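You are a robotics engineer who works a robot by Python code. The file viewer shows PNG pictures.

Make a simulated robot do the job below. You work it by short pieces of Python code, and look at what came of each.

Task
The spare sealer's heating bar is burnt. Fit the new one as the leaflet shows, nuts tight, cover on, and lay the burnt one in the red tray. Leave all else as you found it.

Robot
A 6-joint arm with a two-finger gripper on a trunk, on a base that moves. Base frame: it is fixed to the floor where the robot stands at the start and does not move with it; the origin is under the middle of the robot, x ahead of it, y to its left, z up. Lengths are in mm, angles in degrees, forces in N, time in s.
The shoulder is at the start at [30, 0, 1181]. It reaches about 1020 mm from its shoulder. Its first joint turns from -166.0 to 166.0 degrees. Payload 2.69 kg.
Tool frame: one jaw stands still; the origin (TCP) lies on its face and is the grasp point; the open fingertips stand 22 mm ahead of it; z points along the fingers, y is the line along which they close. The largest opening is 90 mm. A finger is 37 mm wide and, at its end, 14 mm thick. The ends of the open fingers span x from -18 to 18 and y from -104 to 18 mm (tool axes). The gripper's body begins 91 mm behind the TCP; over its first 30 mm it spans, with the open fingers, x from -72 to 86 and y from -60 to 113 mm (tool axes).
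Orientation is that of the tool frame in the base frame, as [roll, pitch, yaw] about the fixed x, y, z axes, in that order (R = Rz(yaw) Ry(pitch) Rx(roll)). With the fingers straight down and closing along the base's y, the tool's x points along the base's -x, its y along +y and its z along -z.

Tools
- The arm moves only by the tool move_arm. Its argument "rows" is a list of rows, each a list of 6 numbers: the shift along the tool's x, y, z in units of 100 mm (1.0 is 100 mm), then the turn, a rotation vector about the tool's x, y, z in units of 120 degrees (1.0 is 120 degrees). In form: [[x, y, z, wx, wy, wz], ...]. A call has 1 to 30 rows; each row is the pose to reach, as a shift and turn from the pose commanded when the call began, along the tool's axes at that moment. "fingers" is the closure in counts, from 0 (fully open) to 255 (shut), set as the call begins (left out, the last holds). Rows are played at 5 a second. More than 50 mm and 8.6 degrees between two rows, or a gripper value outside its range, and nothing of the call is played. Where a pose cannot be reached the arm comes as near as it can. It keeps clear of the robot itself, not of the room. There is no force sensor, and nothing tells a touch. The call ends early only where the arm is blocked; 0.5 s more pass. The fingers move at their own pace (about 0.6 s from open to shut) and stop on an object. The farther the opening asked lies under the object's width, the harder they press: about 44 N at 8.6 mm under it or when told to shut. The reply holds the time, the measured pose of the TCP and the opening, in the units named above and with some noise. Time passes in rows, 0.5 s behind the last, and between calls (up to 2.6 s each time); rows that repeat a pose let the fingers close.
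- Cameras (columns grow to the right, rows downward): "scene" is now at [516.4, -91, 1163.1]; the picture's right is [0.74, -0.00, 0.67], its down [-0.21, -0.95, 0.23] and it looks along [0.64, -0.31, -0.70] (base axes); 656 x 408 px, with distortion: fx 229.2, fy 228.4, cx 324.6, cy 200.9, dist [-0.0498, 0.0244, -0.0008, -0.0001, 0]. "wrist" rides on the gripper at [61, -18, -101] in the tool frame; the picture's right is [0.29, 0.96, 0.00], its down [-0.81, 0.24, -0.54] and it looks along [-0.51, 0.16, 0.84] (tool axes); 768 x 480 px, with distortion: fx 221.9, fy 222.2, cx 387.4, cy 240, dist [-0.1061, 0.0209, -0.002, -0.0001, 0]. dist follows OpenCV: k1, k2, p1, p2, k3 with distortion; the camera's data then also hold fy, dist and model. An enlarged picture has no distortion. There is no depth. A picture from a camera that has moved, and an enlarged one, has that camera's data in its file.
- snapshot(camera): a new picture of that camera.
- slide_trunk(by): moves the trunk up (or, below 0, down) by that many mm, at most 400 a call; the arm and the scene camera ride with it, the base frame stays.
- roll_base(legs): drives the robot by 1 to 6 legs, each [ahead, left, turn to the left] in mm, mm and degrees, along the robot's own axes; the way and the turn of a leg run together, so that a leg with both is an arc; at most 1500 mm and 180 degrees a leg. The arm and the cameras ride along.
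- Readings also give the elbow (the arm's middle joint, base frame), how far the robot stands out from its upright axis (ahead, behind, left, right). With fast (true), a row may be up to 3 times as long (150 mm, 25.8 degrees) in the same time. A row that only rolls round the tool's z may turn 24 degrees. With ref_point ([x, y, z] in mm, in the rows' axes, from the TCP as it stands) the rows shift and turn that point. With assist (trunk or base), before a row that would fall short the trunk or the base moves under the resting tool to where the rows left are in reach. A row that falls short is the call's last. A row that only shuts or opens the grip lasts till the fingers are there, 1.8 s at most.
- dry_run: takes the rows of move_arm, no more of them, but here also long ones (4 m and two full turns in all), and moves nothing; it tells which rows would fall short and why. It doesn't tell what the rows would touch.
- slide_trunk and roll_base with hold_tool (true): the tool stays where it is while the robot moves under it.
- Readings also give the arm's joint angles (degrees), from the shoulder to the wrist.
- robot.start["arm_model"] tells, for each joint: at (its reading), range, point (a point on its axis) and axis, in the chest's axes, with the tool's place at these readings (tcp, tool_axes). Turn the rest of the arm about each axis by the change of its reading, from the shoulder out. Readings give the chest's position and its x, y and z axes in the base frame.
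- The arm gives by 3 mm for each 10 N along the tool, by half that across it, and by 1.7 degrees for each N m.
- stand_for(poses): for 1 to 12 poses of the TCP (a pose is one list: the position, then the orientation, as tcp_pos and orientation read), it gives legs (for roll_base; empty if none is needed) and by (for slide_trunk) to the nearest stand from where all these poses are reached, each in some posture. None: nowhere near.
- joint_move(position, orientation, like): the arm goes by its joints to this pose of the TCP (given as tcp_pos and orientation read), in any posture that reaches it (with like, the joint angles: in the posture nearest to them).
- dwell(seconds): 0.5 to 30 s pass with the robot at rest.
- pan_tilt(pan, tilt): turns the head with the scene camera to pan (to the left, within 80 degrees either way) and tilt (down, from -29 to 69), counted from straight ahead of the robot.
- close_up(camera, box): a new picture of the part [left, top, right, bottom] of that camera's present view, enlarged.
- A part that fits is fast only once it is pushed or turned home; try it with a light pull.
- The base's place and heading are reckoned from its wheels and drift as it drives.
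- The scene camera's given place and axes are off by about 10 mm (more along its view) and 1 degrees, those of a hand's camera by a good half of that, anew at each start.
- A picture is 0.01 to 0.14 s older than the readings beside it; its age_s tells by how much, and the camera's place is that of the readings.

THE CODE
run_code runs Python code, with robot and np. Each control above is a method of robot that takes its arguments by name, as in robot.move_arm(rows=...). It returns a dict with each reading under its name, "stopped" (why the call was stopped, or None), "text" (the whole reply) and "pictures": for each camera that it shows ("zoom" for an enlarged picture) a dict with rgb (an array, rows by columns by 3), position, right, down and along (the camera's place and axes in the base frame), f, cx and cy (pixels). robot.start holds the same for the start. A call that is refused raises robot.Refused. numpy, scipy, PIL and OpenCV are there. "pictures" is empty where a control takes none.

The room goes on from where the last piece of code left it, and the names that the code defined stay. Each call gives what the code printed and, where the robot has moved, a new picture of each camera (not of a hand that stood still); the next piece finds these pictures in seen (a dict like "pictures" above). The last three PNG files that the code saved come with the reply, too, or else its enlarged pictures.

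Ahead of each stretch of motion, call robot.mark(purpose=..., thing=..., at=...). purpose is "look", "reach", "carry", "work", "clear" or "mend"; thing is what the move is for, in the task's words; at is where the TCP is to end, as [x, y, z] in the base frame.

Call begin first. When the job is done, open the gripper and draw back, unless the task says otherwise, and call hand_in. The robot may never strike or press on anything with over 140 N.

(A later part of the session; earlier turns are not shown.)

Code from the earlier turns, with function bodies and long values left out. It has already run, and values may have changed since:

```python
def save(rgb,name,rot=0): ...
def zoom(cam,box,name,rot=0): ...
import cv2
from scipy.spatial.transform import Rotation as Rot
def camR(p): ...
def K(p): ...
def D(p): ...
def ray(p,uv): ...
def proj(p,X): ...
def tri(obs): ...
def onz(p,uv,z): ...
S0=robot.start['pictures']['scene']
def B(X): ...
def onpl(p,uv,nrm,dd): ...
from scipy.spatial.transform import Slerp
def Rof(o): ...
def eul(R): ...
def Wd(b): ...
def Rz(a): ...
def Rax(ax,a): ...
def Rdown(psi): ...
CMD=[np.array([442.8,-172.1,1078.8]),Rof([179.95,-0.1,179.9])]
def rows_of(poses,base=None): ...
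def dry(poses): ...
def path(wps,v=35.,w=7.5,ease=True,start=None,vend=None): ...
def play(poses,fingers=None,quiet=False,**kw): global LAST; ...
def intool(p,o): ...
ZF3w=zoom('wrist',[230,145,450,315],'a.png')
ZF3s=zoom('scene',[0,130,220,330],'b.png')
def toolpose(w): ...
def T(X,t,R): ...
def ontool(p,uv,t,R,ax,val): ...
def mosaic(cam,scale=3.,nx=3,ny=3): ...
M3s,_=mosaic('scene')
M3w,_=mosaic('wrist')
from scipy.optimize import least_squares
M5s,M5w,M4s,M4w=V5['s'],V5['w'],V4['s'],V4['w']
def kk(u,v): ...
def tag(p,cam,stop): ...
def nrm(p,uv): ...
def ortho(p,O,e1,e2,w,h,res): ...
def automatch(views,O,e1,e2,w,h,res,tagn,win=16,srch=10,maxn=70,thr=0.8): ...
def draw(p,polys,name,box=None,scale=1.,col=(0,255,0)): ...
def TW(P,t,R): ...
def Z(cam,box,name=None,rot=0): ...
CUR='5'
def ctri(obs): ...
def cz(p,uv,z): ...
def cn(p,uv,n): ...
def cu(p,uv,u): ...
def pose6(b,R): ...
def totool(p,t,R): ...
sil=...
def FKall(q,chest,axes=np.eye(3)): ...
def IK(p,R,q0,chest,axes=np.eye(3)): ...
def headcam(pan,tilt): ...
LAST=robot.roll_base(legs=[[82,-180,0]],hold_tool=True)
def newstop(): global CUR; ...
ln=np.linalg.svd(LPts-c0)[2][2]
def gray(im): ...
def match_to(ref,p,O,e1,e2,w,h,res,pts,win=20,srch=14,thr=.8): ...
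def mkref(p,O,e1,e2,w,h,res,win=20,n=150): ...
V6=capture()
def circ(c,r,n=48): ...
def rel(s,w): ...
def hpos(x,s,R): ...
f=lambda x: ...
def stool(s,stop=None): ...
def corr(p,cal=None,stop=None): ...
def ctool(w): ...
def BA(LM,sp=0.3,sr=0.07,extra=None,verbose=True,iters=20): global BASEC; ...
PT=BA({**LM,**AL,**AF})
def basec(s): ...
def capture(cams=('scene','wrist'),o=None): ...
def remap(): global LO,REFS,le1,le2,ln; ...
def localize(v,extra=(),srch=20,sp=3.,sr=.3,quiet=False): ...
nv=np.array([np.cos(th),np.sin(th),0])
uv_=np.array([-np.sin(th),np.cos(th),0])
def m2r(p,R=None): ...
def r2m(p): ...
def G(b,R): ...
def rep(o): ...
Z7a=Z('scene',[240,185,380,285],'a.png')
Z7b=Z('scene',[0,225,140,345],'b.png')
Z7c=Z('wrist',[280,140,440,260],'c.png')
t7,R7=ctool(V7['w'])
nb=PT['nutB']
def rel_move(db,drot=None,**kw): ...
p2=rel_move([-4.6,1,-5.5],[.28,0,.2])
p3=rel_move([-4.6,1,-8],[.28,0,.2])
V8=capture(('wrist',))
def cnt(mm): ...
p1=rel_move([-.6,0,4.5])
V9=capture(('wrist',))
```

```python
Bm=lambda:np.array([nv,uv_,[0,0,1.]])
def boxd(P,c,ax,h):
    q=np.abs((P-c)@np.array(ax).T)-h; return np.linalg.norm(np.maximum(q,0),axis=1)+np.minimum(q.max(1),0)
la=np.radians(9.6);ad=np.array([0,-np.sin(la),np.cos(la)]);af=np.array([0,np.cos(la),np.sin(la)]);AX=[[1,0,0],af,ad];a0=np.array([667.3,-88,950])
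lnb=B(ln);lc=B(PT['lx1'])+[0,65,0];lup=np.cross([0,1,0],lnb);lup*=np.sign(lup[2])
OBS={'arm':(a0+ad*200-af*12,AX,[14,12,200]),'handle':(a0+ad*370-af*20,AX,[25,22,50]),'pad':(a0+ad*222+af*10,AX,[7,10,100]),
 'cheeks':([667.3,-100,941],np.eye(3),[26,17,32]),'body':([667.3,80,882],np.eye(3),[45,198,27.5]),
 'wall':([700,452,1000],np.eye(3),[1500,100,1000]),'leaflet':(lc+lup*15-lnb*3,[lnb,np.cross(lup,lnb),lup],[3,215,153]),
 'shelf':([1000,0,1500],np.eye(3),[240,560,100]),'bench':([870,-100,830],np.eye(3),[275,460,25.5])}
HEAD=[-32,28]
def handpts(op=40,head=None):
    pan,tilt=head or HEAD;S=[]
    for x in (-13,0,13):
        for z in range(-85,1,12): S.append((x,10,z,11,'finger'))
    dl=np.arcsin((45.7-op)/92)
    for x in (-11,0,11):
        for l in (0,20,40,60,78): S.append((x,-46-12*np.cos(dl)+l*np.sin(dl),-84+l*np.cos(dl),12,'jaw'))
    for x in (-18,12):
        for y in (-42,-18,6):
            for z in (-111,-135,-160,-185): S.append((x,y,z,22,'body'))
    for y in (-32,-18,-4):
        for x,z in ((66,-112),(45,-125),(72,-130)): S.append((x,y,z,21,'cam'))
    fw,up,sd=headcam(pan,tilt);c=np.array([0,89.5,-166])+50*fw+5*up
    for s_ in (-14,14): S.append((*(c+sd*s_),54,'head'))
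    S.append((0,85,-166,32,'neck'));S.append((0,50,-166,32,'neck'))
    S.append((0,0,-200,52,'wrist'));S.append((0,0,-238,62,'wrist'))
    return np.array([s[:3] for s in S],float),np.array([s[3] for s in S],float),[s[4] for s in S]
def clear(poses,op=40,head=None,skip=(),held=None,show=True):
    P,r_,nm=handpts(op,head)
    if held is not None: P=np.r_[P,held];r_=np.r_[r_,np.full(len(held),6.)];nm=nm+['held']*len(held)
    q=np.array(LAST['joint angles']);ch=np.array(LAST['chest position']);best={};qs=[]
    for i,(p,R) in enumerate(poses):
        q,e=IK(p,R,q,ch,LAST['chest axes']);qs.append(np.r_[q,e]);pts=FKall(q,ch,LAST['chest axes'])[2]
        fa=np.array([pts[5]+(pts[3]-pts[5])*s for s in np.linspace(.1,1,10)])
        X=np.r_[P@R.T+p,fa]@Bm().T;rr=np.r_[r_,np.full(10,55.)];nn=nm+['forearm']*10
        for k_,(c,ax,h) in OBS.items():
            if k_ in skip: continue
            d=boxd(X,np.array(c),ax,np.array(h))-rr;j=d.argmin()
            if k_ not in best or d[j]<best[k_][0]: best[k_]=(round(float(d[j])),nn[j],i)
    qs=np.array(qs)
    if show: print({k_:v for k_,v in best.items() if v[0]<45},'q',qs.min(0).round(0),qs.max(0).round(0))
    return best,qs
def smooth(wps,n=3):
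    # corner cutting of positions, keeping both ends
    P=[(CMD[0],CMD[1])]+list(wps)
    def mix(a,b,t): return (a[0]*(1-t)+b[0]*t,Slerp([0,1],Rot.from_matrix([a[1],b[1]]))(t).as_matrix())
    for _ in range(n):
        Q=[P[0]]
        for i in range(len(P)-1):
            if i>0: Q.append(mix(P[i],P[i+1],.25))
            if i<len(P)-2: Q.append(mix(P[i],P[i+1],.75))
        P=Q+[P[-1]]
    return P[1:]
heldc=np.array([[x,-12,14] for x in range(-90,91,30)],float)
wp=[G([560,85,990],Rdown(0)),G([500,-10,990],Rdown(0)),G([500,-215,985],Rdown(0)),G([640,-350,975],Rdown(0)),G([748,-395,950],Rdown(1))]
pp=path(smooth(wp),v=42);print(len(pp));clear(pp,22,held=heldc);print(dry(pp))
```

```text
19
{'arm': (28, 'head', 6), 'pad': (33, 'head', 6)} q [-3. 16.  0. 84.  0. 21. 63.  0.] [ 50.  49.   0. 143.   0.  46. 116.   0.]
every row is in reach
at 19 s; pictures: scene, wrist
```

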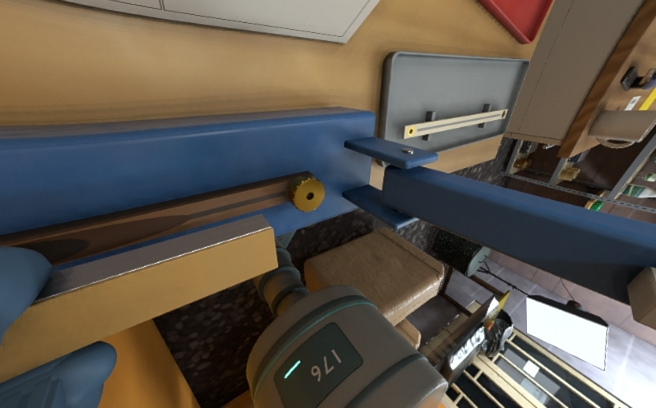

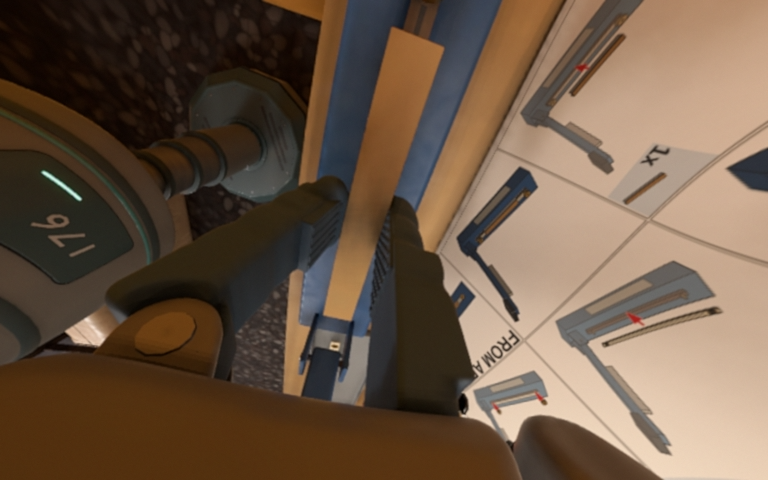

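```python
r=play(pp)
V10=capture();save(V10['w']['rgb'],'m_w.png');save(V10['s']['rgb'],'m_s.png')
```

```text
t 24.0 map [ 746.28 -396.51  951.77] err [-1.71 -1.51  1.77] rot err [ 0.16  0.2  -0.01] open 21.9 q [49.6, 48.6, 0.0, 84.8, 0.1, 46.5, 63.0] out [551.0, 270.0, 270.0, 597.0]
at 24 s; pictures: scene, wrist
```

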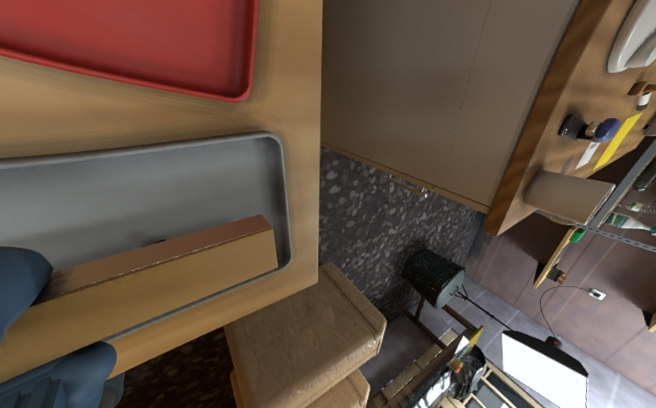

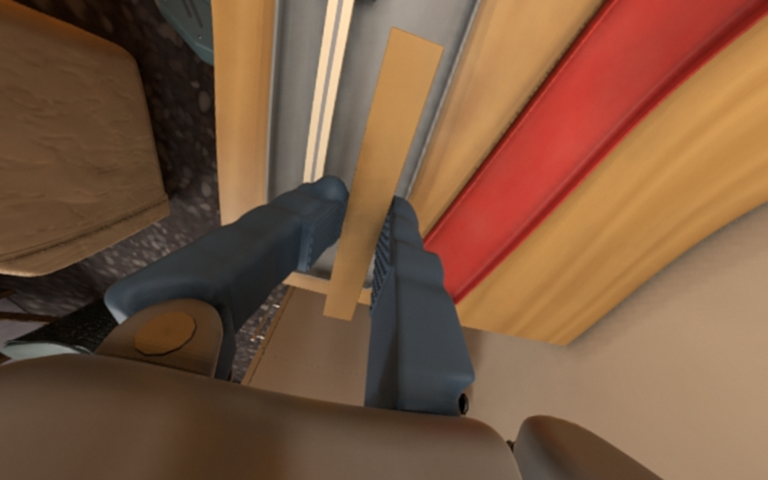

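View /workdir/runs/start0/m_w.png

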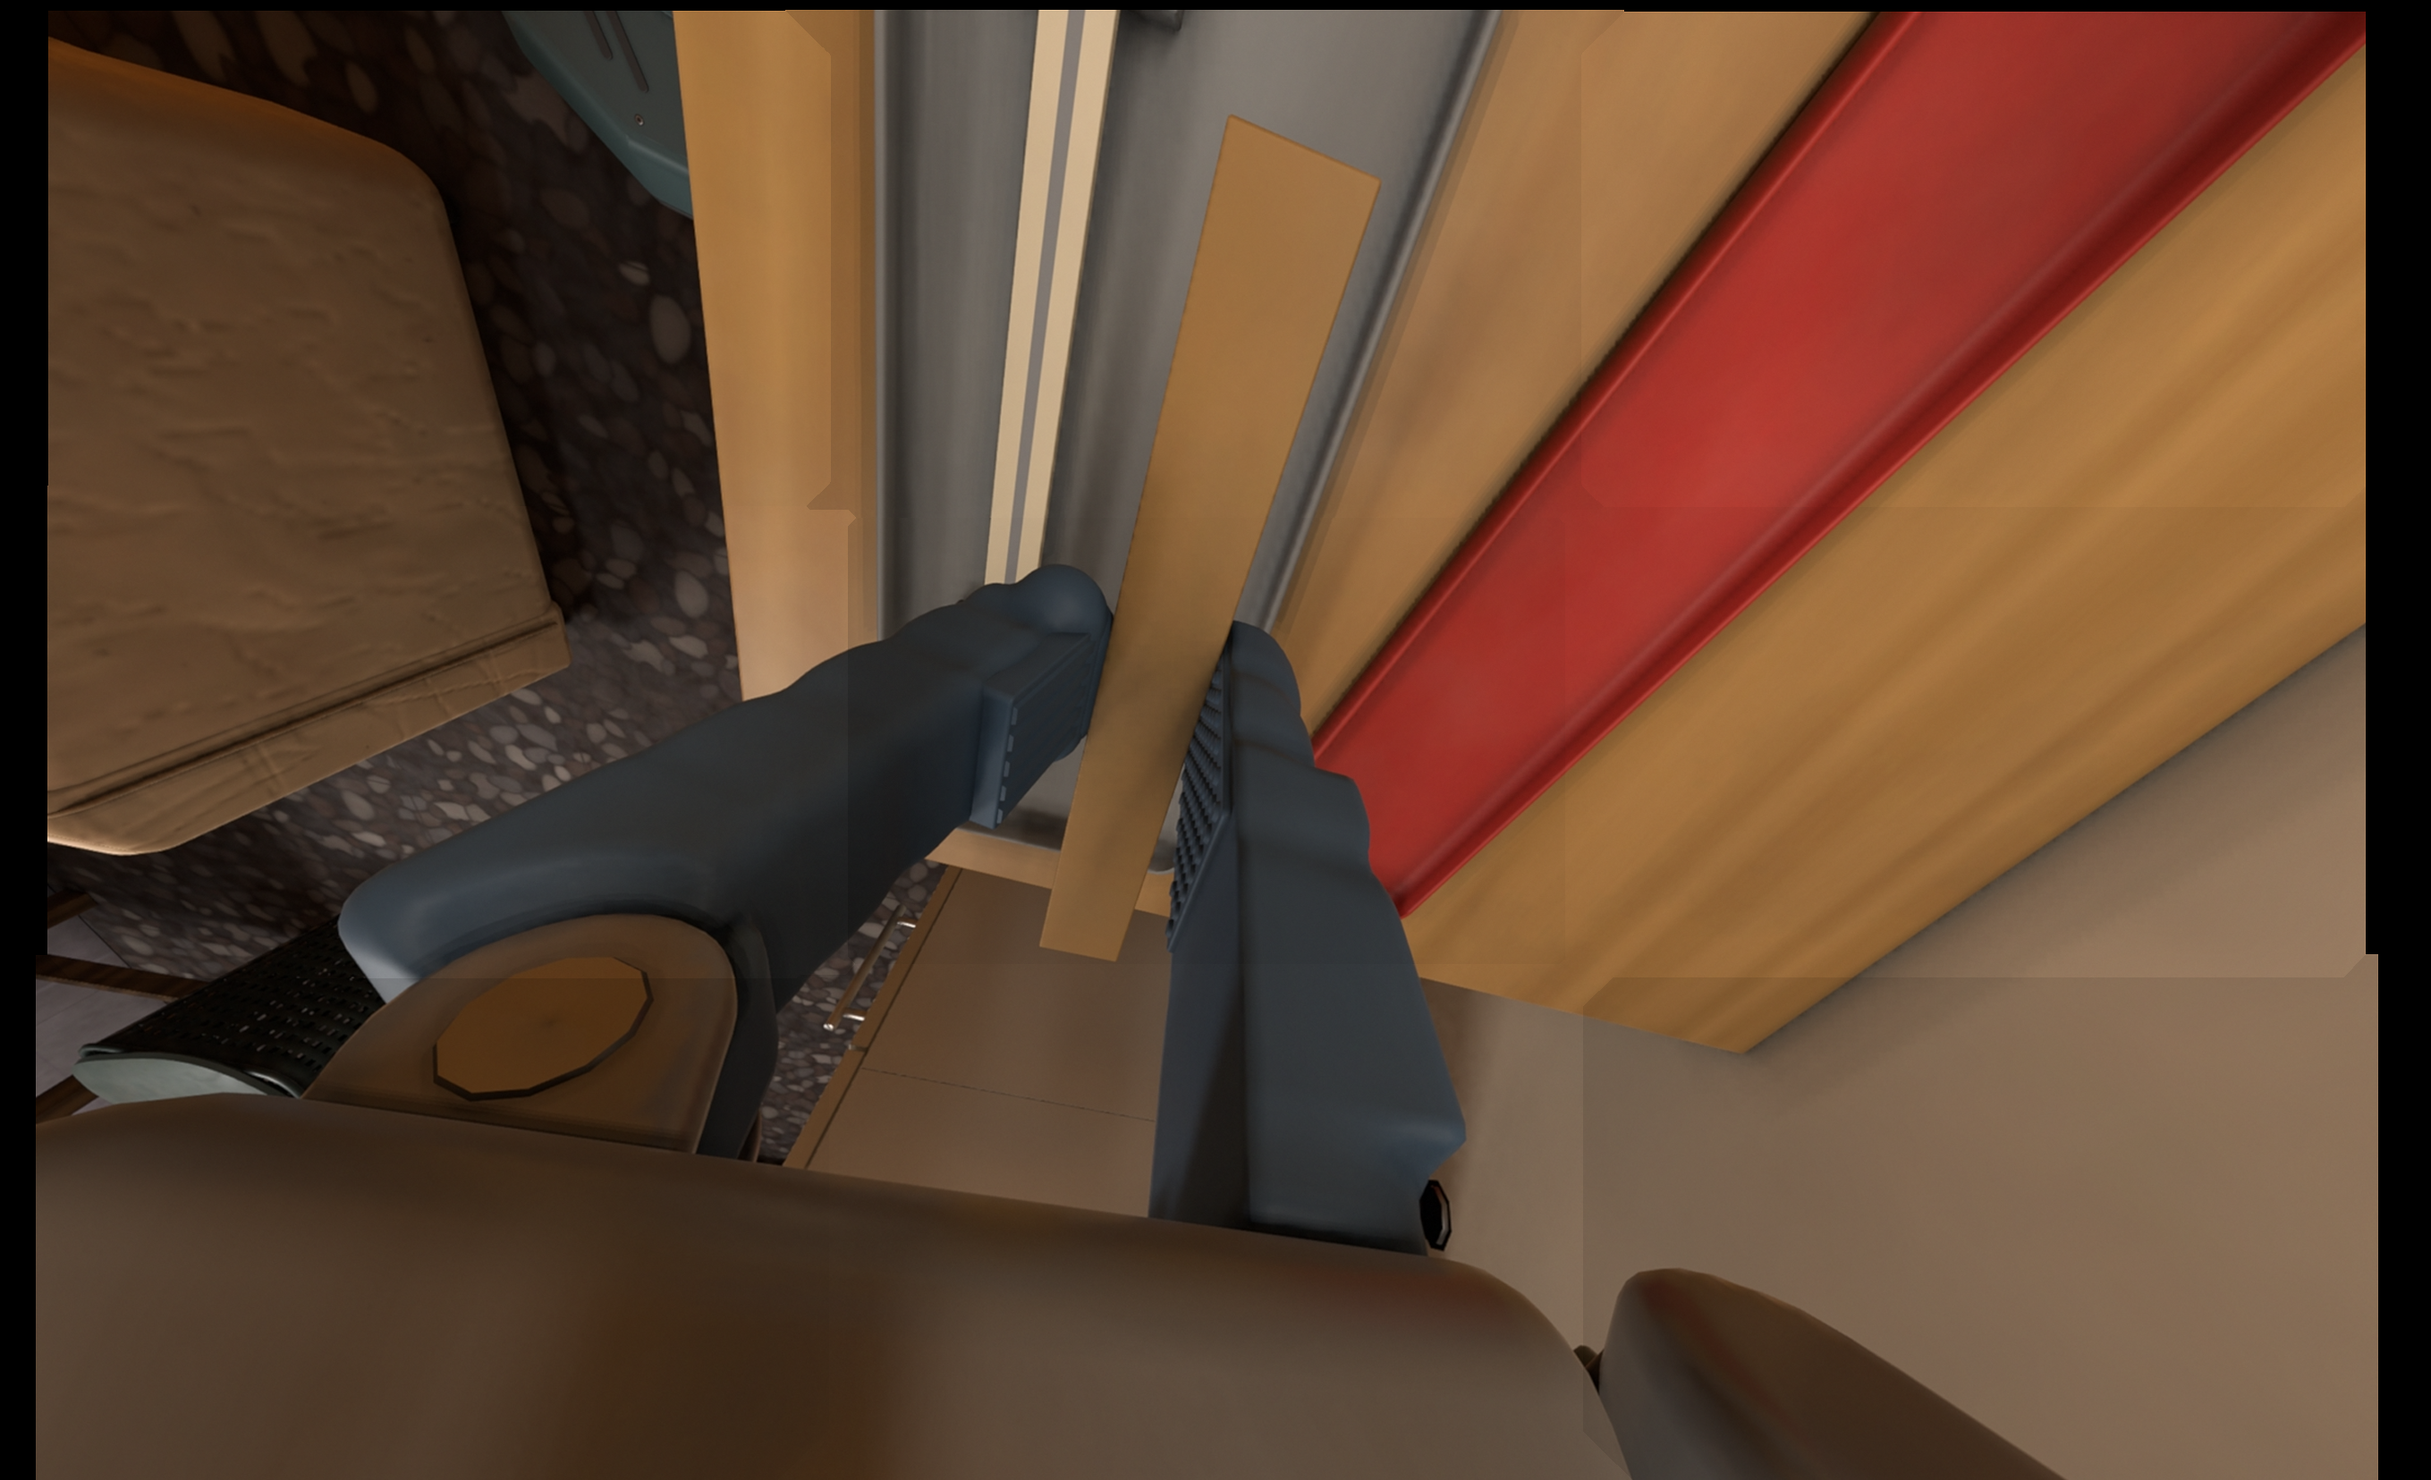

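View /workdir/runs/start0/m_s.png

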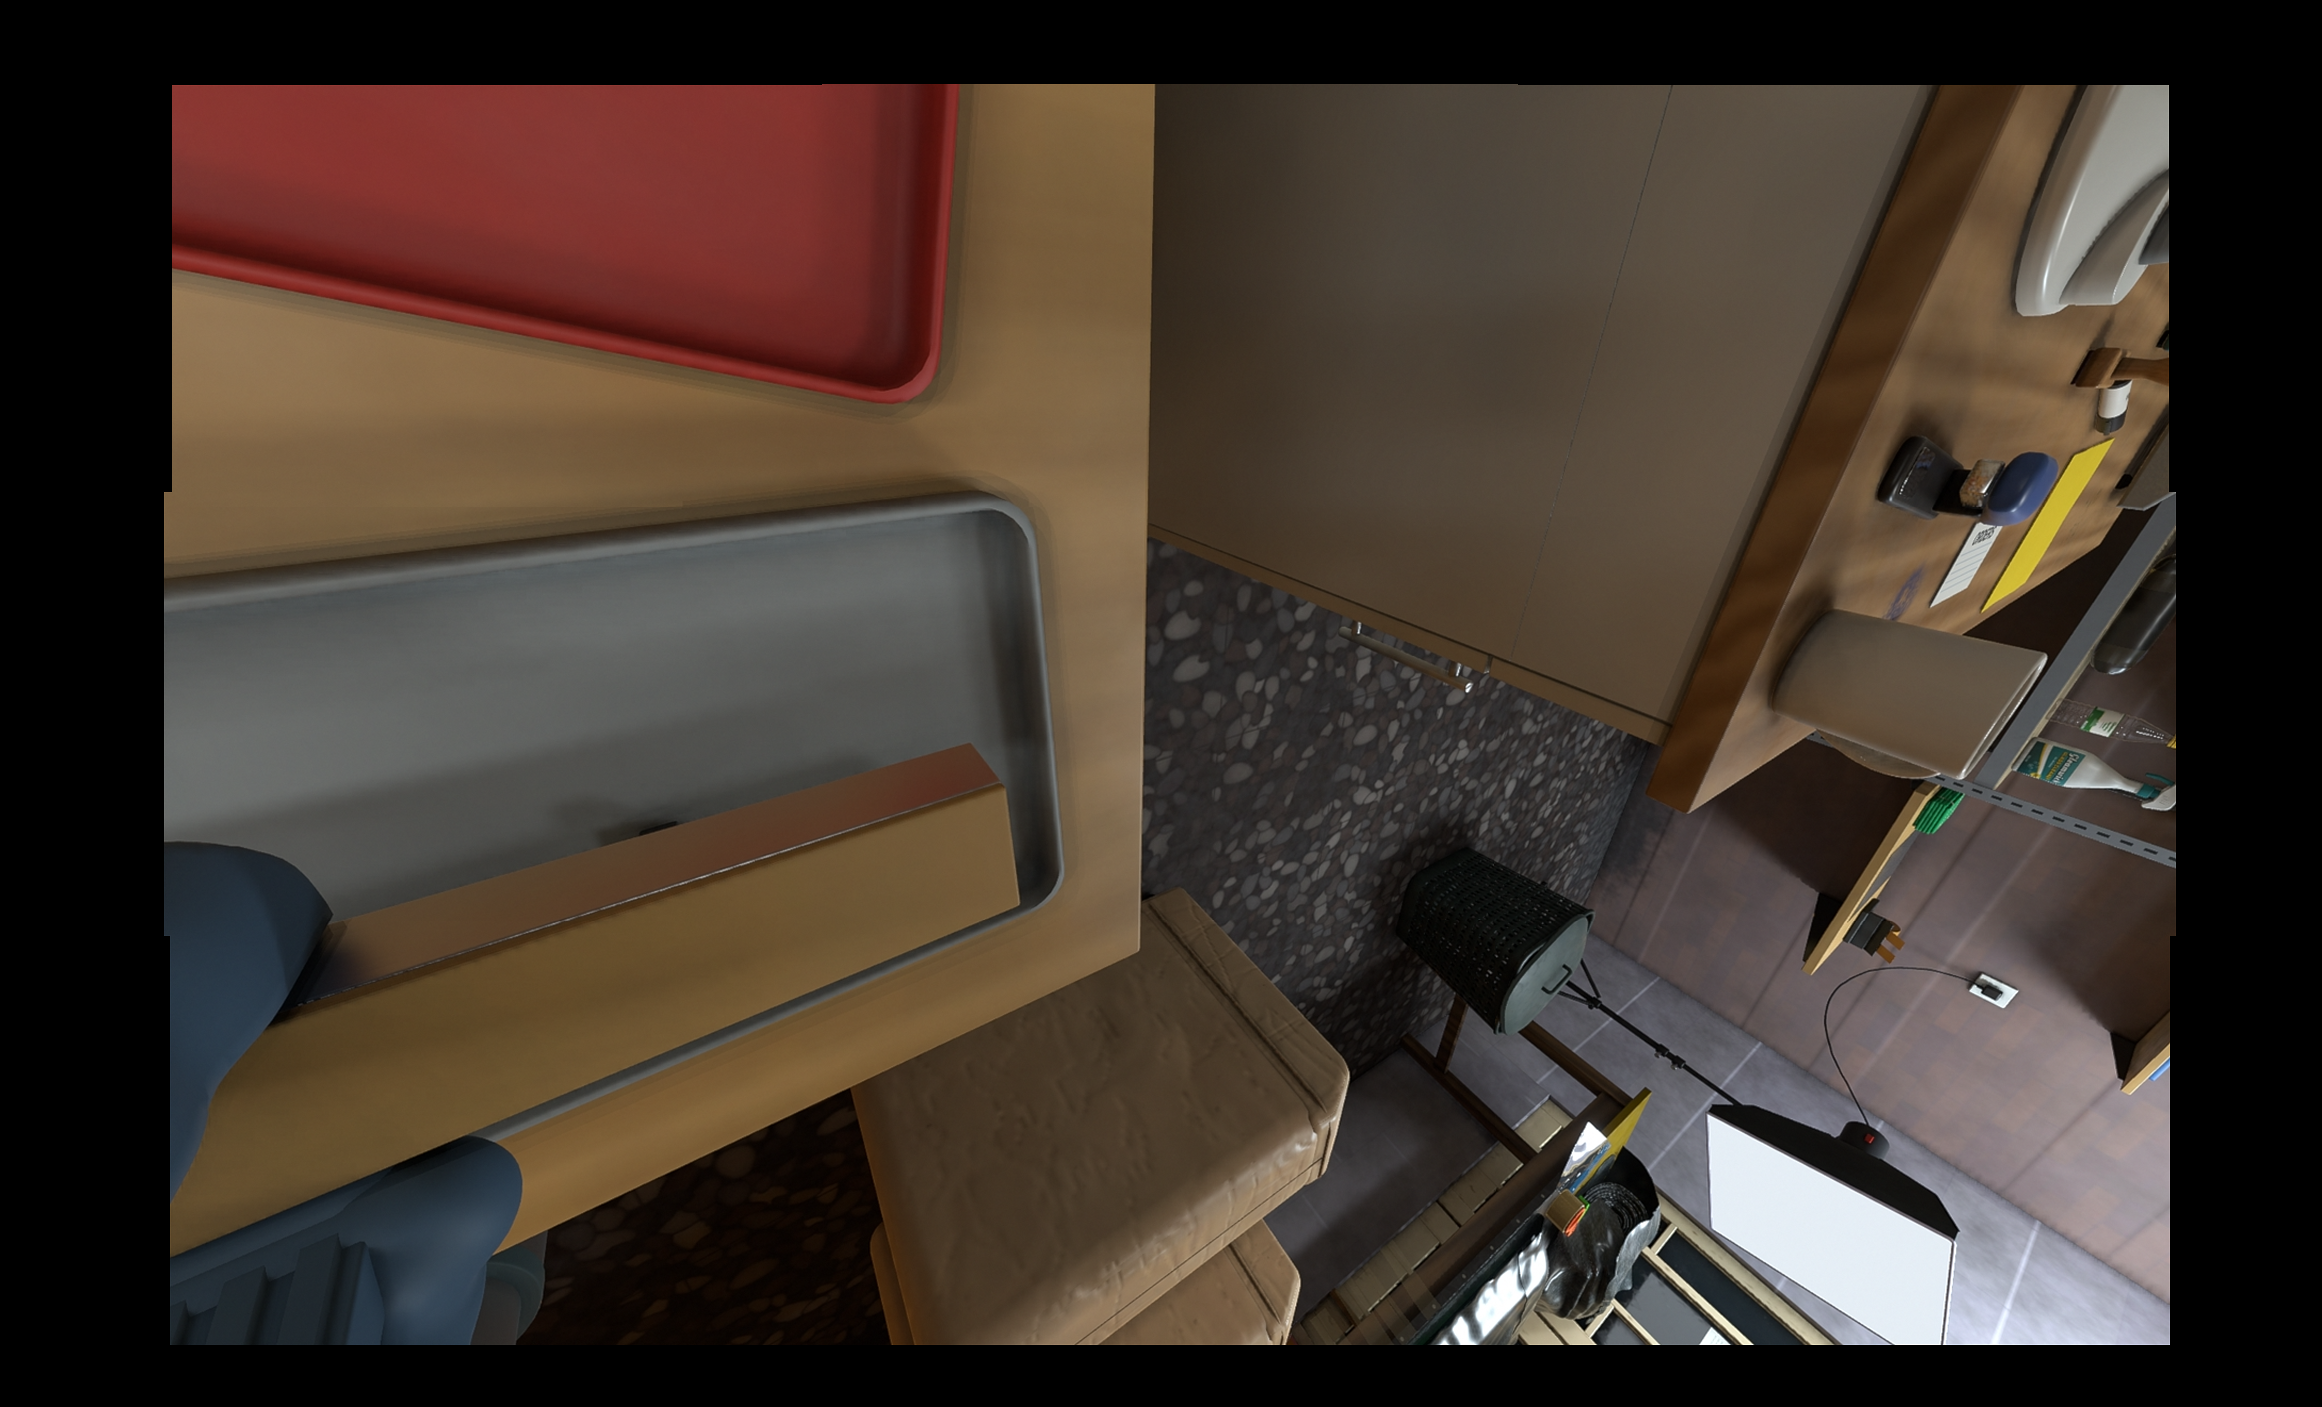

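```python
s10,w10=V10['s'],V10['w']
def line2(pa,la_,pb,lb_):
    def pl(p,l):
        o,d1=ray(corr(p),l[0]);_,d2=ray(corr(p),l[1]);n=np.cross(d1,d2);n/=np.linalg.norm(n);return n,n@o
    nb_,db=pl(pb,lb_);na,da=pl(pa,la_)
    return [B(onpl(corr(pa),uv,nb_,db)) for uv in la_]
print('bench right edge',line2(s10,[(1154,100),(1140,940)],w10,[kk(940,871),kk(1766,1068)]))
print('bench front',line2(s10,[(1140,951),(500,1252)],w10,[kk(682,14),kk(752,705)]))
print('grey far rim',line2(s10,[(170,604),(980,505)],w10,[kk(1513,14),kk(1285,635)]))
print('grey near rim',line2(s10,[(1020,912),(500,1135)],w10,[kk(889,14),kk(891,640)]))
print('red near rim',line2(s10,[(175,257),(880,395)],w10,[kk(1940,14),kk(1335,765)]))
def topview(p,z,n0,n1,u0,u1,res=.5):
    im,_=ortho(p,Wd([n1,u1,z]),-uv_,-nv,int((u1-u0)/res),int((n1-n0)/res),res); im=np.ascontiguousarray(im)
    for u in range(int(np.ceil(u0/20)*20),u1,20):
        x=int((u1-u)/res);cv2.line(im,(x,0),(x,6),(0,255,0),1)
        if u%40==0: cv2.putText(im,str(u),(x-15,20),0,.4,(0,255,0),1)
    for n in range(int(np.ceil(n0/20)*20),n1,20):
        y=int((n1-n)/res);cv2.line(im,(0,y),(6,y),(0,255,0),1);cv2.putText(im,str(n),(8,y+4),0,.4,(0,255,0),1)
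    return im
save(np.vstack([topview(p,868,620,800,-540,-150) for p in (w10,s10,V6['s'])]),'a.png')
```

```text
bench right edge [array([ 854.46, -568.92,  850.81]), array([ 586.66, -567.22,  850.39])]
bench front [array([ 584.11, -565.45,  853.34]), array([ 585.27, -365.87,  852.62])]
grey far rim [array([ 767.53, -390.09,  867.78]), array([ 770.5 , -512.19,  868.2 ])]
grey near rim [array([ 643.31, -512.66,  866.29]), array([ 640.26, -385.52,  866.69])]
red near rim [array([ 811.5 , -408.87,  867.67]), array([ 793.86, -494.04,  867.44])]
at 24 s; pictures: a.png
```

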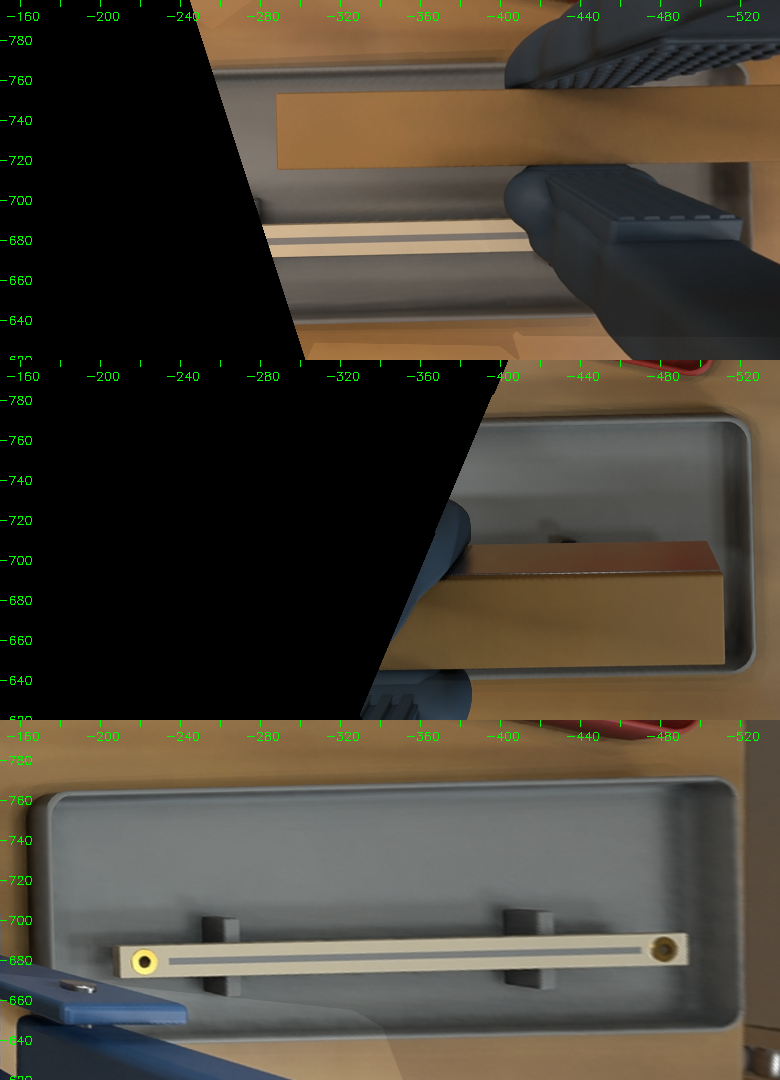

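```python
robot.mark(purpose='carry',thing='cover',at=list(G([744,-312,878],Rdown(1.4))[0]))
pp=path(smooth([G([744,-312,925],Rdown(1.4)),G([744,-312,884],Rdown(1.4))]),v=25)+[G([744,-312,880],Rdown(1.4)),G([744,-312,877.5],Rdown(1.4))]
clear(pp,22,held=heldc,skip=('bench',))
r=play(pp)
V11=capture()
Z11a=Z('scene',[0,170,320,370],'a.png');Z11b=Z('wrist',[220,0,520,330],'b.png')
```

```text
{'handle': (31, 'forearm', 4)} q [42. 48.  0. 86.  0. 36. 64.  0.] [49. 52.  0. 92.  0. 45. 70.  0.]
t 26.4 map [ 742.92 -313.11  878.72] err [-1.08 -1.11  1.22] rot err [ 0.07 -0.1   0.09] open 21.9 q [42.6, 52.0, 0.0, 92.5, 0.3, 35.2, 69.3] out [581.0, 270.0, 270.0, 518.0]
at 26 s; pictures: scene, wrist, a.png, b.png
```

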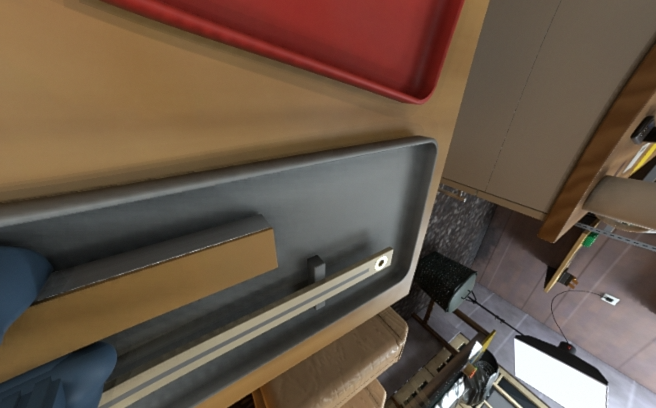

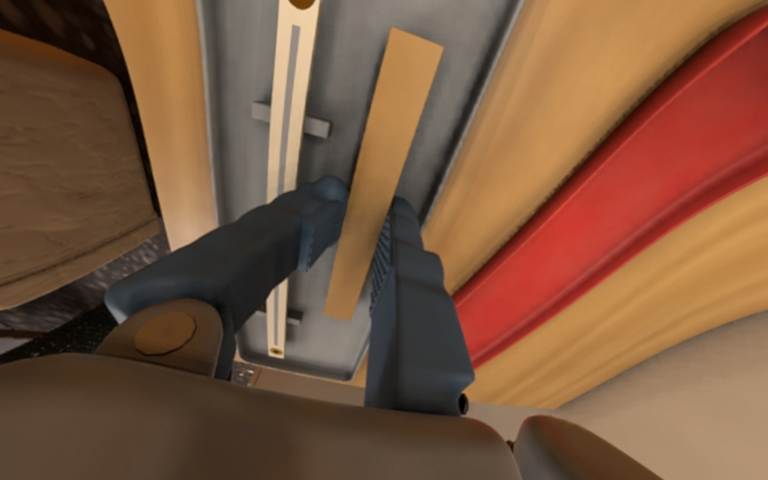

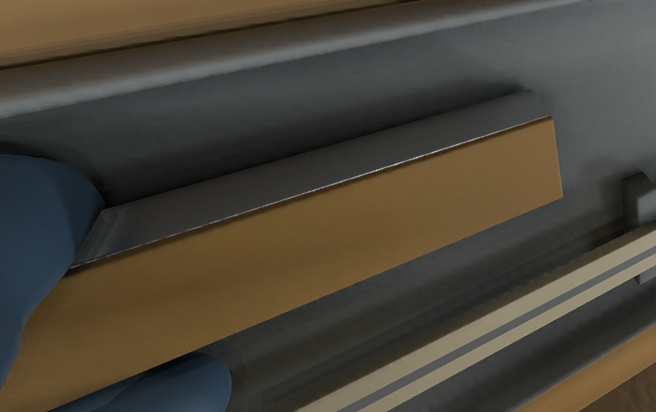

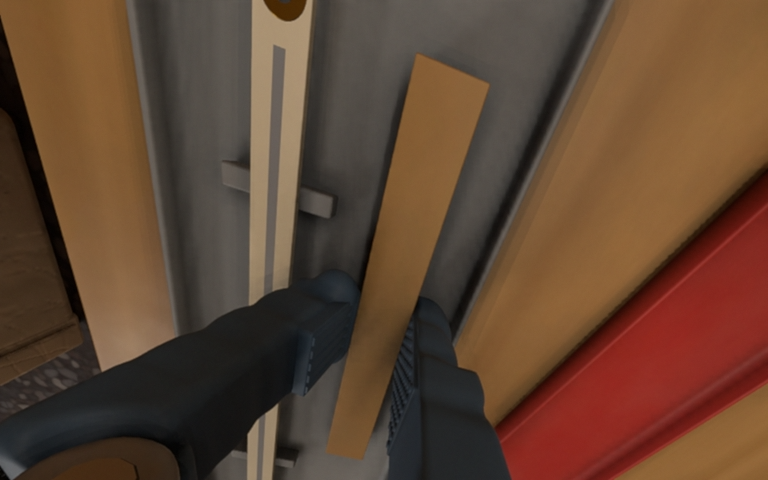

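```python
Z11c=Z('scene',[290,235,410,315],'a.png');Z11d=Z('wrist',[240,295,340,370],'b.png');Z11e=Z('wrist',[230,0,400,150],'c.png')
```

```text
at 26 s; pictures: a.png, b.png, c.png
```

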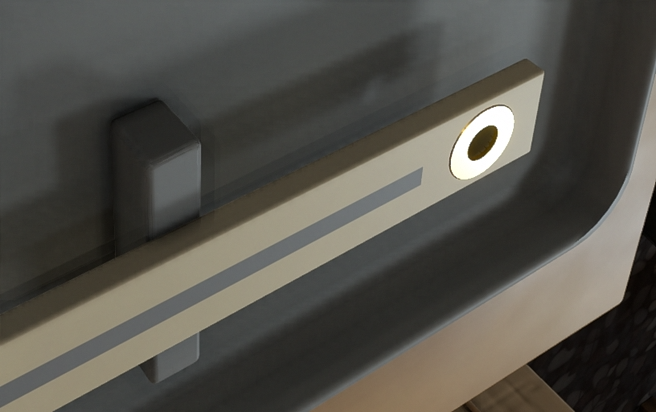

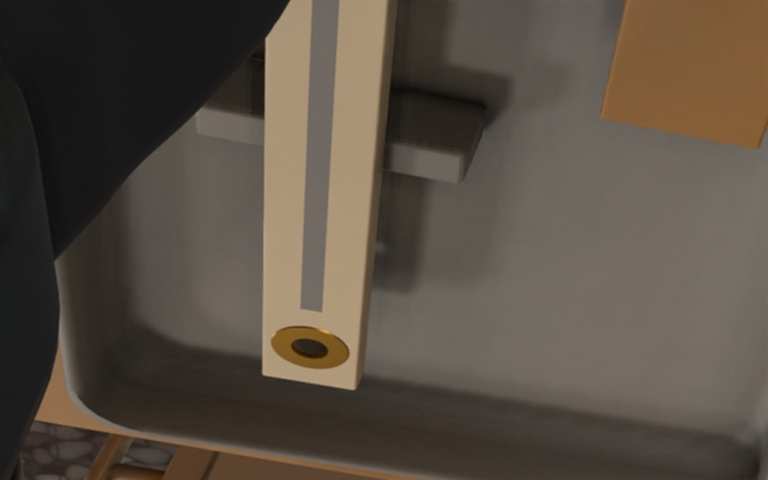

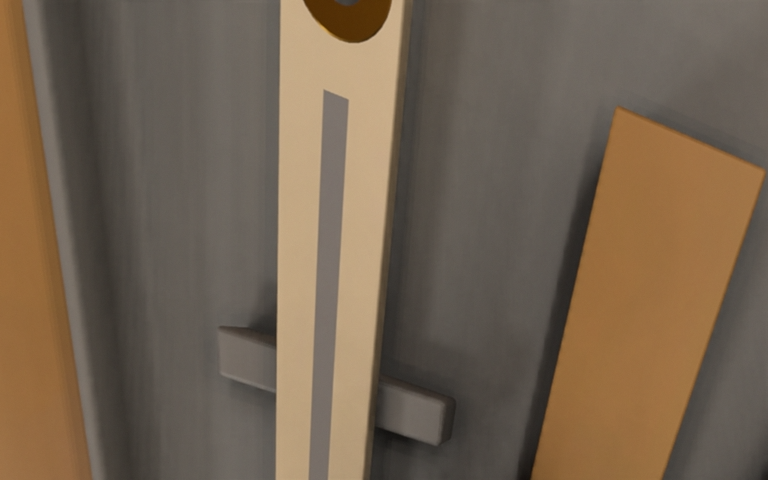

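```python
t11,R11=ctool(V11['w'])
for nm,a,b in [('foot',(111,119),(486,106)),('cradle top',(150,163),(465,154)),('cradle top2',(199,140),(459,181)),('eye',(483,141),(309,347)),('corner far',(544,71),(355,389)),('corner near',(531,151),(263,375)),('strip',(421,167),(322,312))]:
    X,e=tri([(corr(Z11c),a),(corr(Z11d),b)]);print(nm,B(X),'below tcp',round(t11[2]-X[2],1),e)
print('bar bottom',cn(Z11c,(527,59),B(tri([(corr(Z11c),(544,71)),(corr(Z11d),(355,389))])[0])[0]))
print('eye ring',[cz(Z11c,uv,867.5) for uv in [(506,105),(459,179),(491,125),(473,157)]])
print('cover',ctri([(V11['s'],tuple(proj(corr(V11['s']),[onz(corr(Z11a),(553,117),872)])[0])),(Z11d,(760,147))]))
```

```text
foot [ 703.99 -427.8   856.26] below tcp 22.5 [0.2, 0.2]
cradle top [ 703.74 -428.16  865.04] below tcp 13.7 [0.3, 0.3]
cradle top2 [ 703.63 -435.33  864.78] below tcp 13.9 [0.2, 0.2]
eye [ 685.42 -481.87  869.63] below tcp 9.1 [0.3, 0.3]
corner far [ 693.75 -492.7   869.68] below tcp 9.0 [0.2, 0.2]
corner near [ 678.38 -493.1   869.9 ] below tcp 8.8 [0.3, 0.3]
strip [ 687.19 -469.    870.28] below tcp 8.4 [0.2, 0.2]
bar bottom [ 693.75 -492.68  866.66]
eye ring [array([ 687.34, -488.73,  867.5 ]), array([ 676.53, -481.02,  867.5 ]), array([ 684.67, -486.13,  867.5 ]), array([ 679.75, -483.33,  867.5 ])]
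cover (array([ 744.68, -402.41,  872.04]), [0.3, 0.3])
at 26 s; pictures: none, as the robot has not moved
```

```python
Z11f=Z('scene',[0,320,140,408],'a.png');Z11g=Z('wrist',[270,165,390,285],'b.png')
t10,R10=ctool(w10);a10=totool(s10,t10,R10);b10=totool(w10,t10,R10)
t3,R3=ctool(M3w);t5,R5=ctool(M5w)
a3=totool(M3s,t3,R3);a5=totool(M5s,t5,R5);w5=totool(M5w,t5,R5)
def f(x): 
    out=[]
    for p,uv in sil:
        o,d=ray(p,uv);out.append(np.linalg.norm(np.cross(x[:3]-o,d))-x[3])
    return out
sil=[(a3,uv) for uv in [(664,635),(655,600),(630,577),(600,568),(660,662)]]+[(a5,uv) for uv in [(593,1272),(585,1245),(562,1230),(535,1227),(588,1302),(572,1332)]]
s=least_squares(f,[-10,-55,12,8]);print('-x bulb',s.x,np.round(s.fun,2))
sil=[(w5,kk(*uv)) for uv in [(915,547),(945,534),(975,540),(1000,560),(1012,585)]]+[(a3,uv) for uv in [(231,700),(240,675),(262,652),(236,730),(250,748)]]
s=least_squares(f,[10,-55,12,8]);print('+x bulb',s.x,np.round(s.fun,2))
for nm,a,b in [('tip+x',(289,126),(96,129)),('base+x',(234,193),(49,272)),('base-x',(230,325),(273,192))]:
    X,e=tri([(corr(ZF3w),a),(corr(ZF3s),b)]); print(nm,T(X,t3,R3),e)
print('tip line',[T(Wd(x),t3,R3) for x in line2(M3s,[(272,638),(515,563)],M5s,[(225,1342),(490,1223)])] )
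def line2t(pa,la_,pb,lb_):
    def pl(p,l):
        o,d1=ray(p,l[0]);_,d2=ray(p,l[1]);n=np.cross(d1,d2);n/=np.linalg.norm(n);return n,n@o
    nb_,db=pl(pb,lb_);return [onpl(pa,uv,nb_,db) for uv in la_]
print(line2t(a3,[(272,638),(515,563)],a5,[(225,1342),(490,1223)]))
```

```text
-x bulb [-14.76 -56.48   7.66   8.82] [-0.42 -0.09  0.15 -0.04  0.22  0.13  0.14 -0.05 -0.06  0.09 -0.08]
+x bulb [ 11.96 -56.56   7.47   9.94] [-0.07  0.1  -0.01 -0.08  0.07 -0.05 -0.04  0.02  0.03  0.02]
tip+x [ 12.69 -48.38   4.29] [0.6, 0.6]
base+x [ 13.07 -46.8  -26.25] [0.0, 0.0]
base-x [-13.55 -46.75 -26.35] [0.4, 0.4]
tip line [array([ 142.17, -173.1 ,  224.83]), array([  35.18, -123.84,  144.56])]
[array([ 17.49, -50.57,  17.83]), array([-10.86, -47.98,  14.79])]
at 26 s; pictures: a.png, b.png
```

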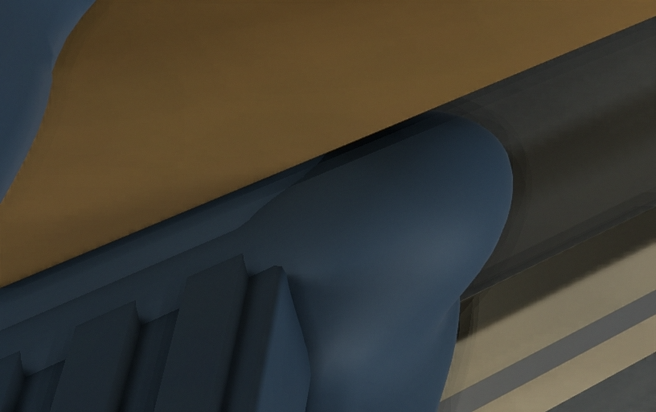

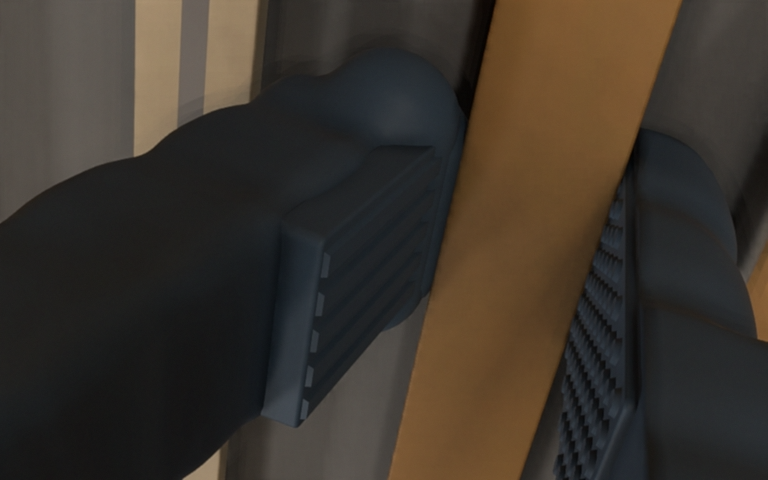

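```python
print('wall',[cz(M3w,kk(*uv),0) for uv in [(1314,636),(1717,14)]],[cz(M3w,kk(*uv),854) for uv in [(1617,817),(1441,975)]],[cz(M5w,kk(*uv),0) for uv in [(1097,120),(865,14)]],[cz(S0,uv,854) for uv in [(275,0),(330,57)]])
OFFC=np.array([.6,-1.,-1.6])   # true minus commanded, bench axes
def GC(b,R): return m2r(Wd(np.array(b,float)-OFFC),R)
NA=B(PT['nutA']);NB=B(PT['nutB']);print(NA,NB)
def nutpose(c,psi,ztip,gap=0.,lean=0.,xo=0.):
    """hand at a nut with axis c(n,u); ztip = height of the fixed fingertip's middle"""
    R=Rdown(psi); R=Rax(R[:,1],lean)@R
    Rb=Bm()@R
    tip=np.array([c[0],c[1],ztip])+Rb[:,1]*(12+gap)+Rb[:,0]*xo
    return GC(tip-Rb[:,2]*22,R)
hov=nutpose(NA,-40,975,3)
robot.mark(purpose='clear',thing='cover',at=list(G([744,-312,930],Rdown(1.4))[0]))
r=play([rel_move([.5,0,.5]),rel_move([1,0,1])],fingers=cnt(29))
Z('wrist',[220,0,520,330],'a.png')
wp=[G([745,-312,965],Rdown(1.4)),G([600,-300,990],Rdown(0)),G([500,-215,995],Rdown(0)),G([500,0,1000],Rdown(0)),G([600,160,1005],Rdown(-25)),hov]
pp=path([rel_move([0,0,25])]+smooth(wp)[3:],v=44);print(len(pp));clear(pp,36,skip=('bench',));print(dry(pp))
```

```text
wall [array([821.89, 360.33,   0.  ]), array([-150.38,  365.76,    0.  ])] [array([591.73, 352.34, 854.  ]), array([781.22, 352.62, 854.  ])] [array([389.48, 361.07,   0.  ]), array([ 95.67, 364.49,   0.  ])] [array([634.35, 353.91, 854.  ]), array([746.9 , 351.02, 854.  ])]
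[667.28 224.94 936.68] [667.28 -35.11 937.31]
t 27.3 map [ 745.99 -310.42  880.72] err [0.99 1.59 2.22] rot err [0.07 0.   0.09] open 28.8 q [42.5, 52.0, 0.0, 92.2, 0.3, 35.6, 69.5] out [583.0, 270.0, 270.0, 518.0]
21
{'arm': (28, 'head', 10), 'handle': (29, 'forearm', 1), 'pad': (33, 'head', 11), 'wall': (40, 'cam', 20)} q [-10.  14.   0.  91.  -0.  23.  68.   0.] [ 45.  50.   0. 143.   0.  48. 164.   0.]
every row is in reach
at 27 s; pictures: scene, wrist, a.png
```

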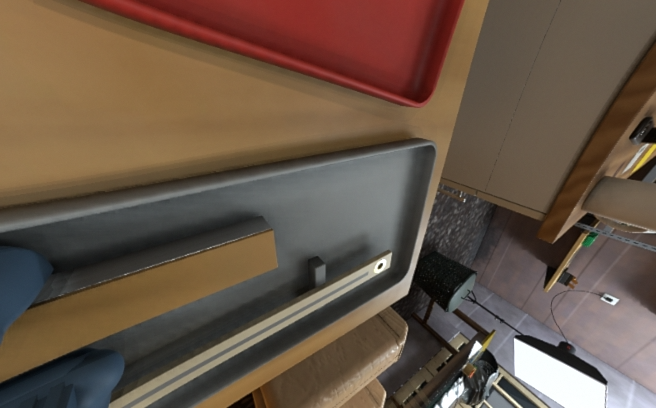

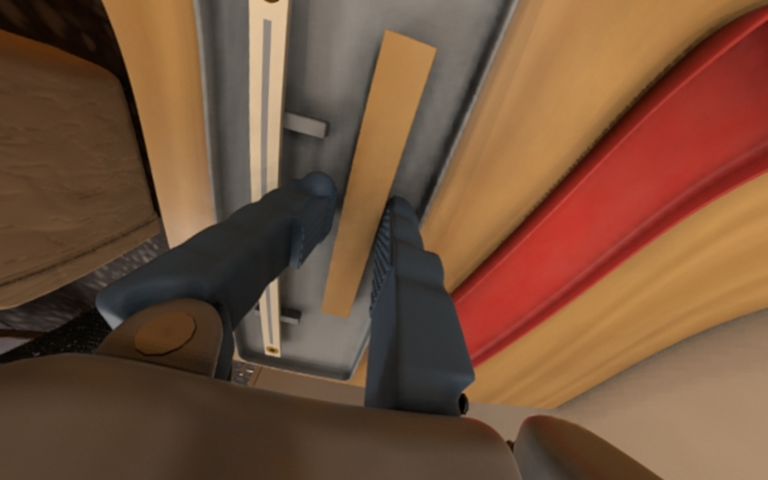

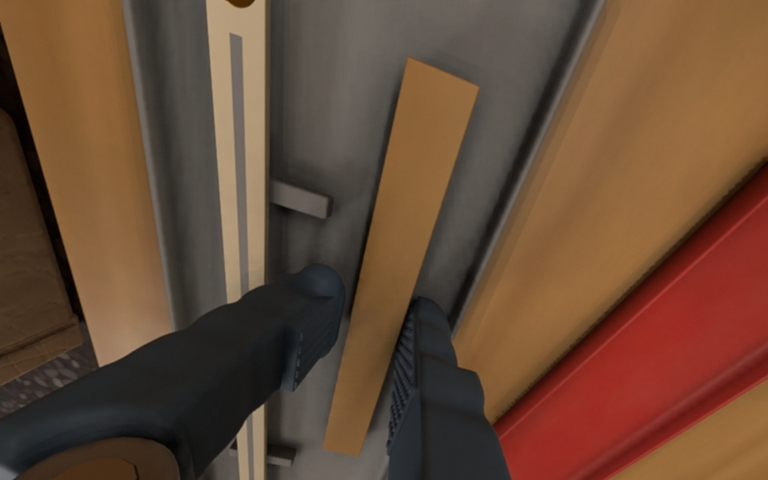

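```python
V12=capture()
Z12a=Z('scene',[290,235,410,315],'a.png');Z12b=Z('wrist',[230,295,330,370],'b.png');Z12c=Z('wrist',[210,0,380,150],'c.png')
for p,uv in [(Z11e,(324,90)),(Z11e,(349,100))]: print('before',cz(p,uv,869.7))
```

```text
before [ 677.94 -234.98  869.7 ]
before [ 681.35 -234.88  869.7 ]
at 27 s; pictures: a.png, b.png, c.png
```

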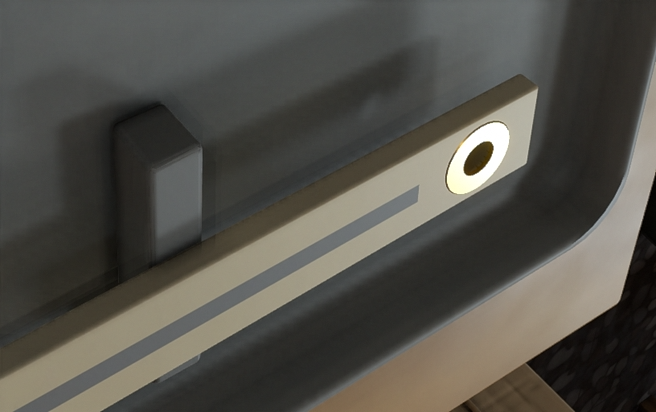

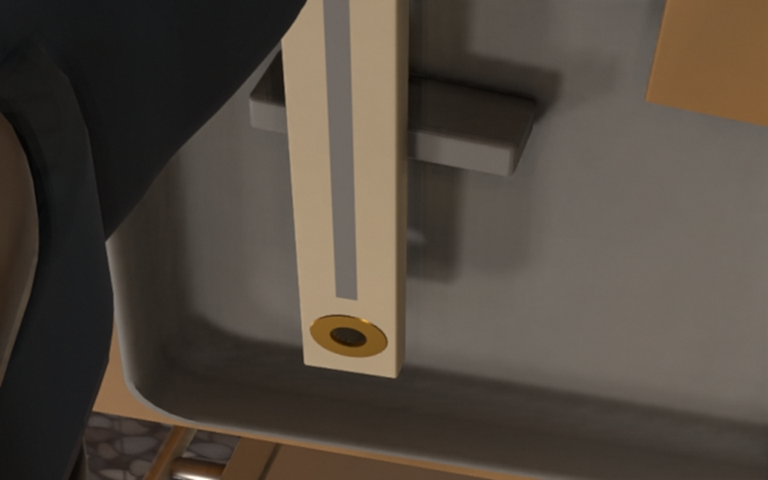

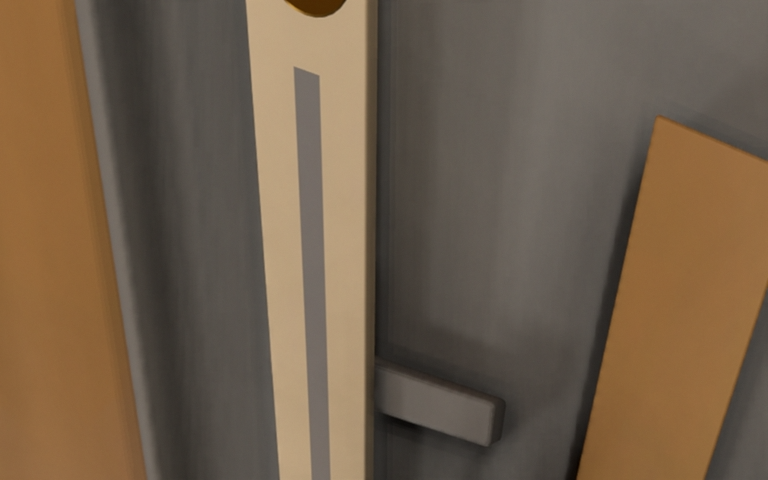

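```python
robot.mark(purpose='reach',thing='nut at the far end',at=list(nutpose(NA,-40,925)[0]))
r=play(pp)
V13=capture();localize(V13);t,R=ctool(V13['w']);print('true-cmd',B(t-r2m(CMD[0])))
uvn=proj(corr(seen['wrist']|dict(cam='wrist',stop=CUR)),[PT['nutA']])[0];print(uvn)
Z13=Z('wrist',[uvn[0]-64,uvn[1]-40,uvn[0]+64,uvn[1]+40]);draw(Z13,[circ(PT['nutA'],11.6),circ(PT['nutA'],2.7)],'a.png')
```

```text
t 32.6 map [676.06 217.27 996.  ] err [-2.11  0.97 -2.6 ] rot err [-0.05  0.24 -0.11] open 28.8 q [-10.3, 41.0, 0.0, 91.5, 0.1, 47.4, 164.1] out [694.0, 270.0, 270.0, 270.0]
loc 13 114 med 0.22 dpos [1.46 1.03 1.1 ] drot [ 0.    0.03 -0.2 ] vs base [ 1.44 -0.23  0.5 ] [ 0.04 -0.07 -0.04] sd [0.13 0.09 0.18 0.03 0.06 0.03]
true-cmd [-0.67  0.75 -2.1 ]
[369.44 191.61]
at 33 s; pictures: scene, wrist, a.png
```

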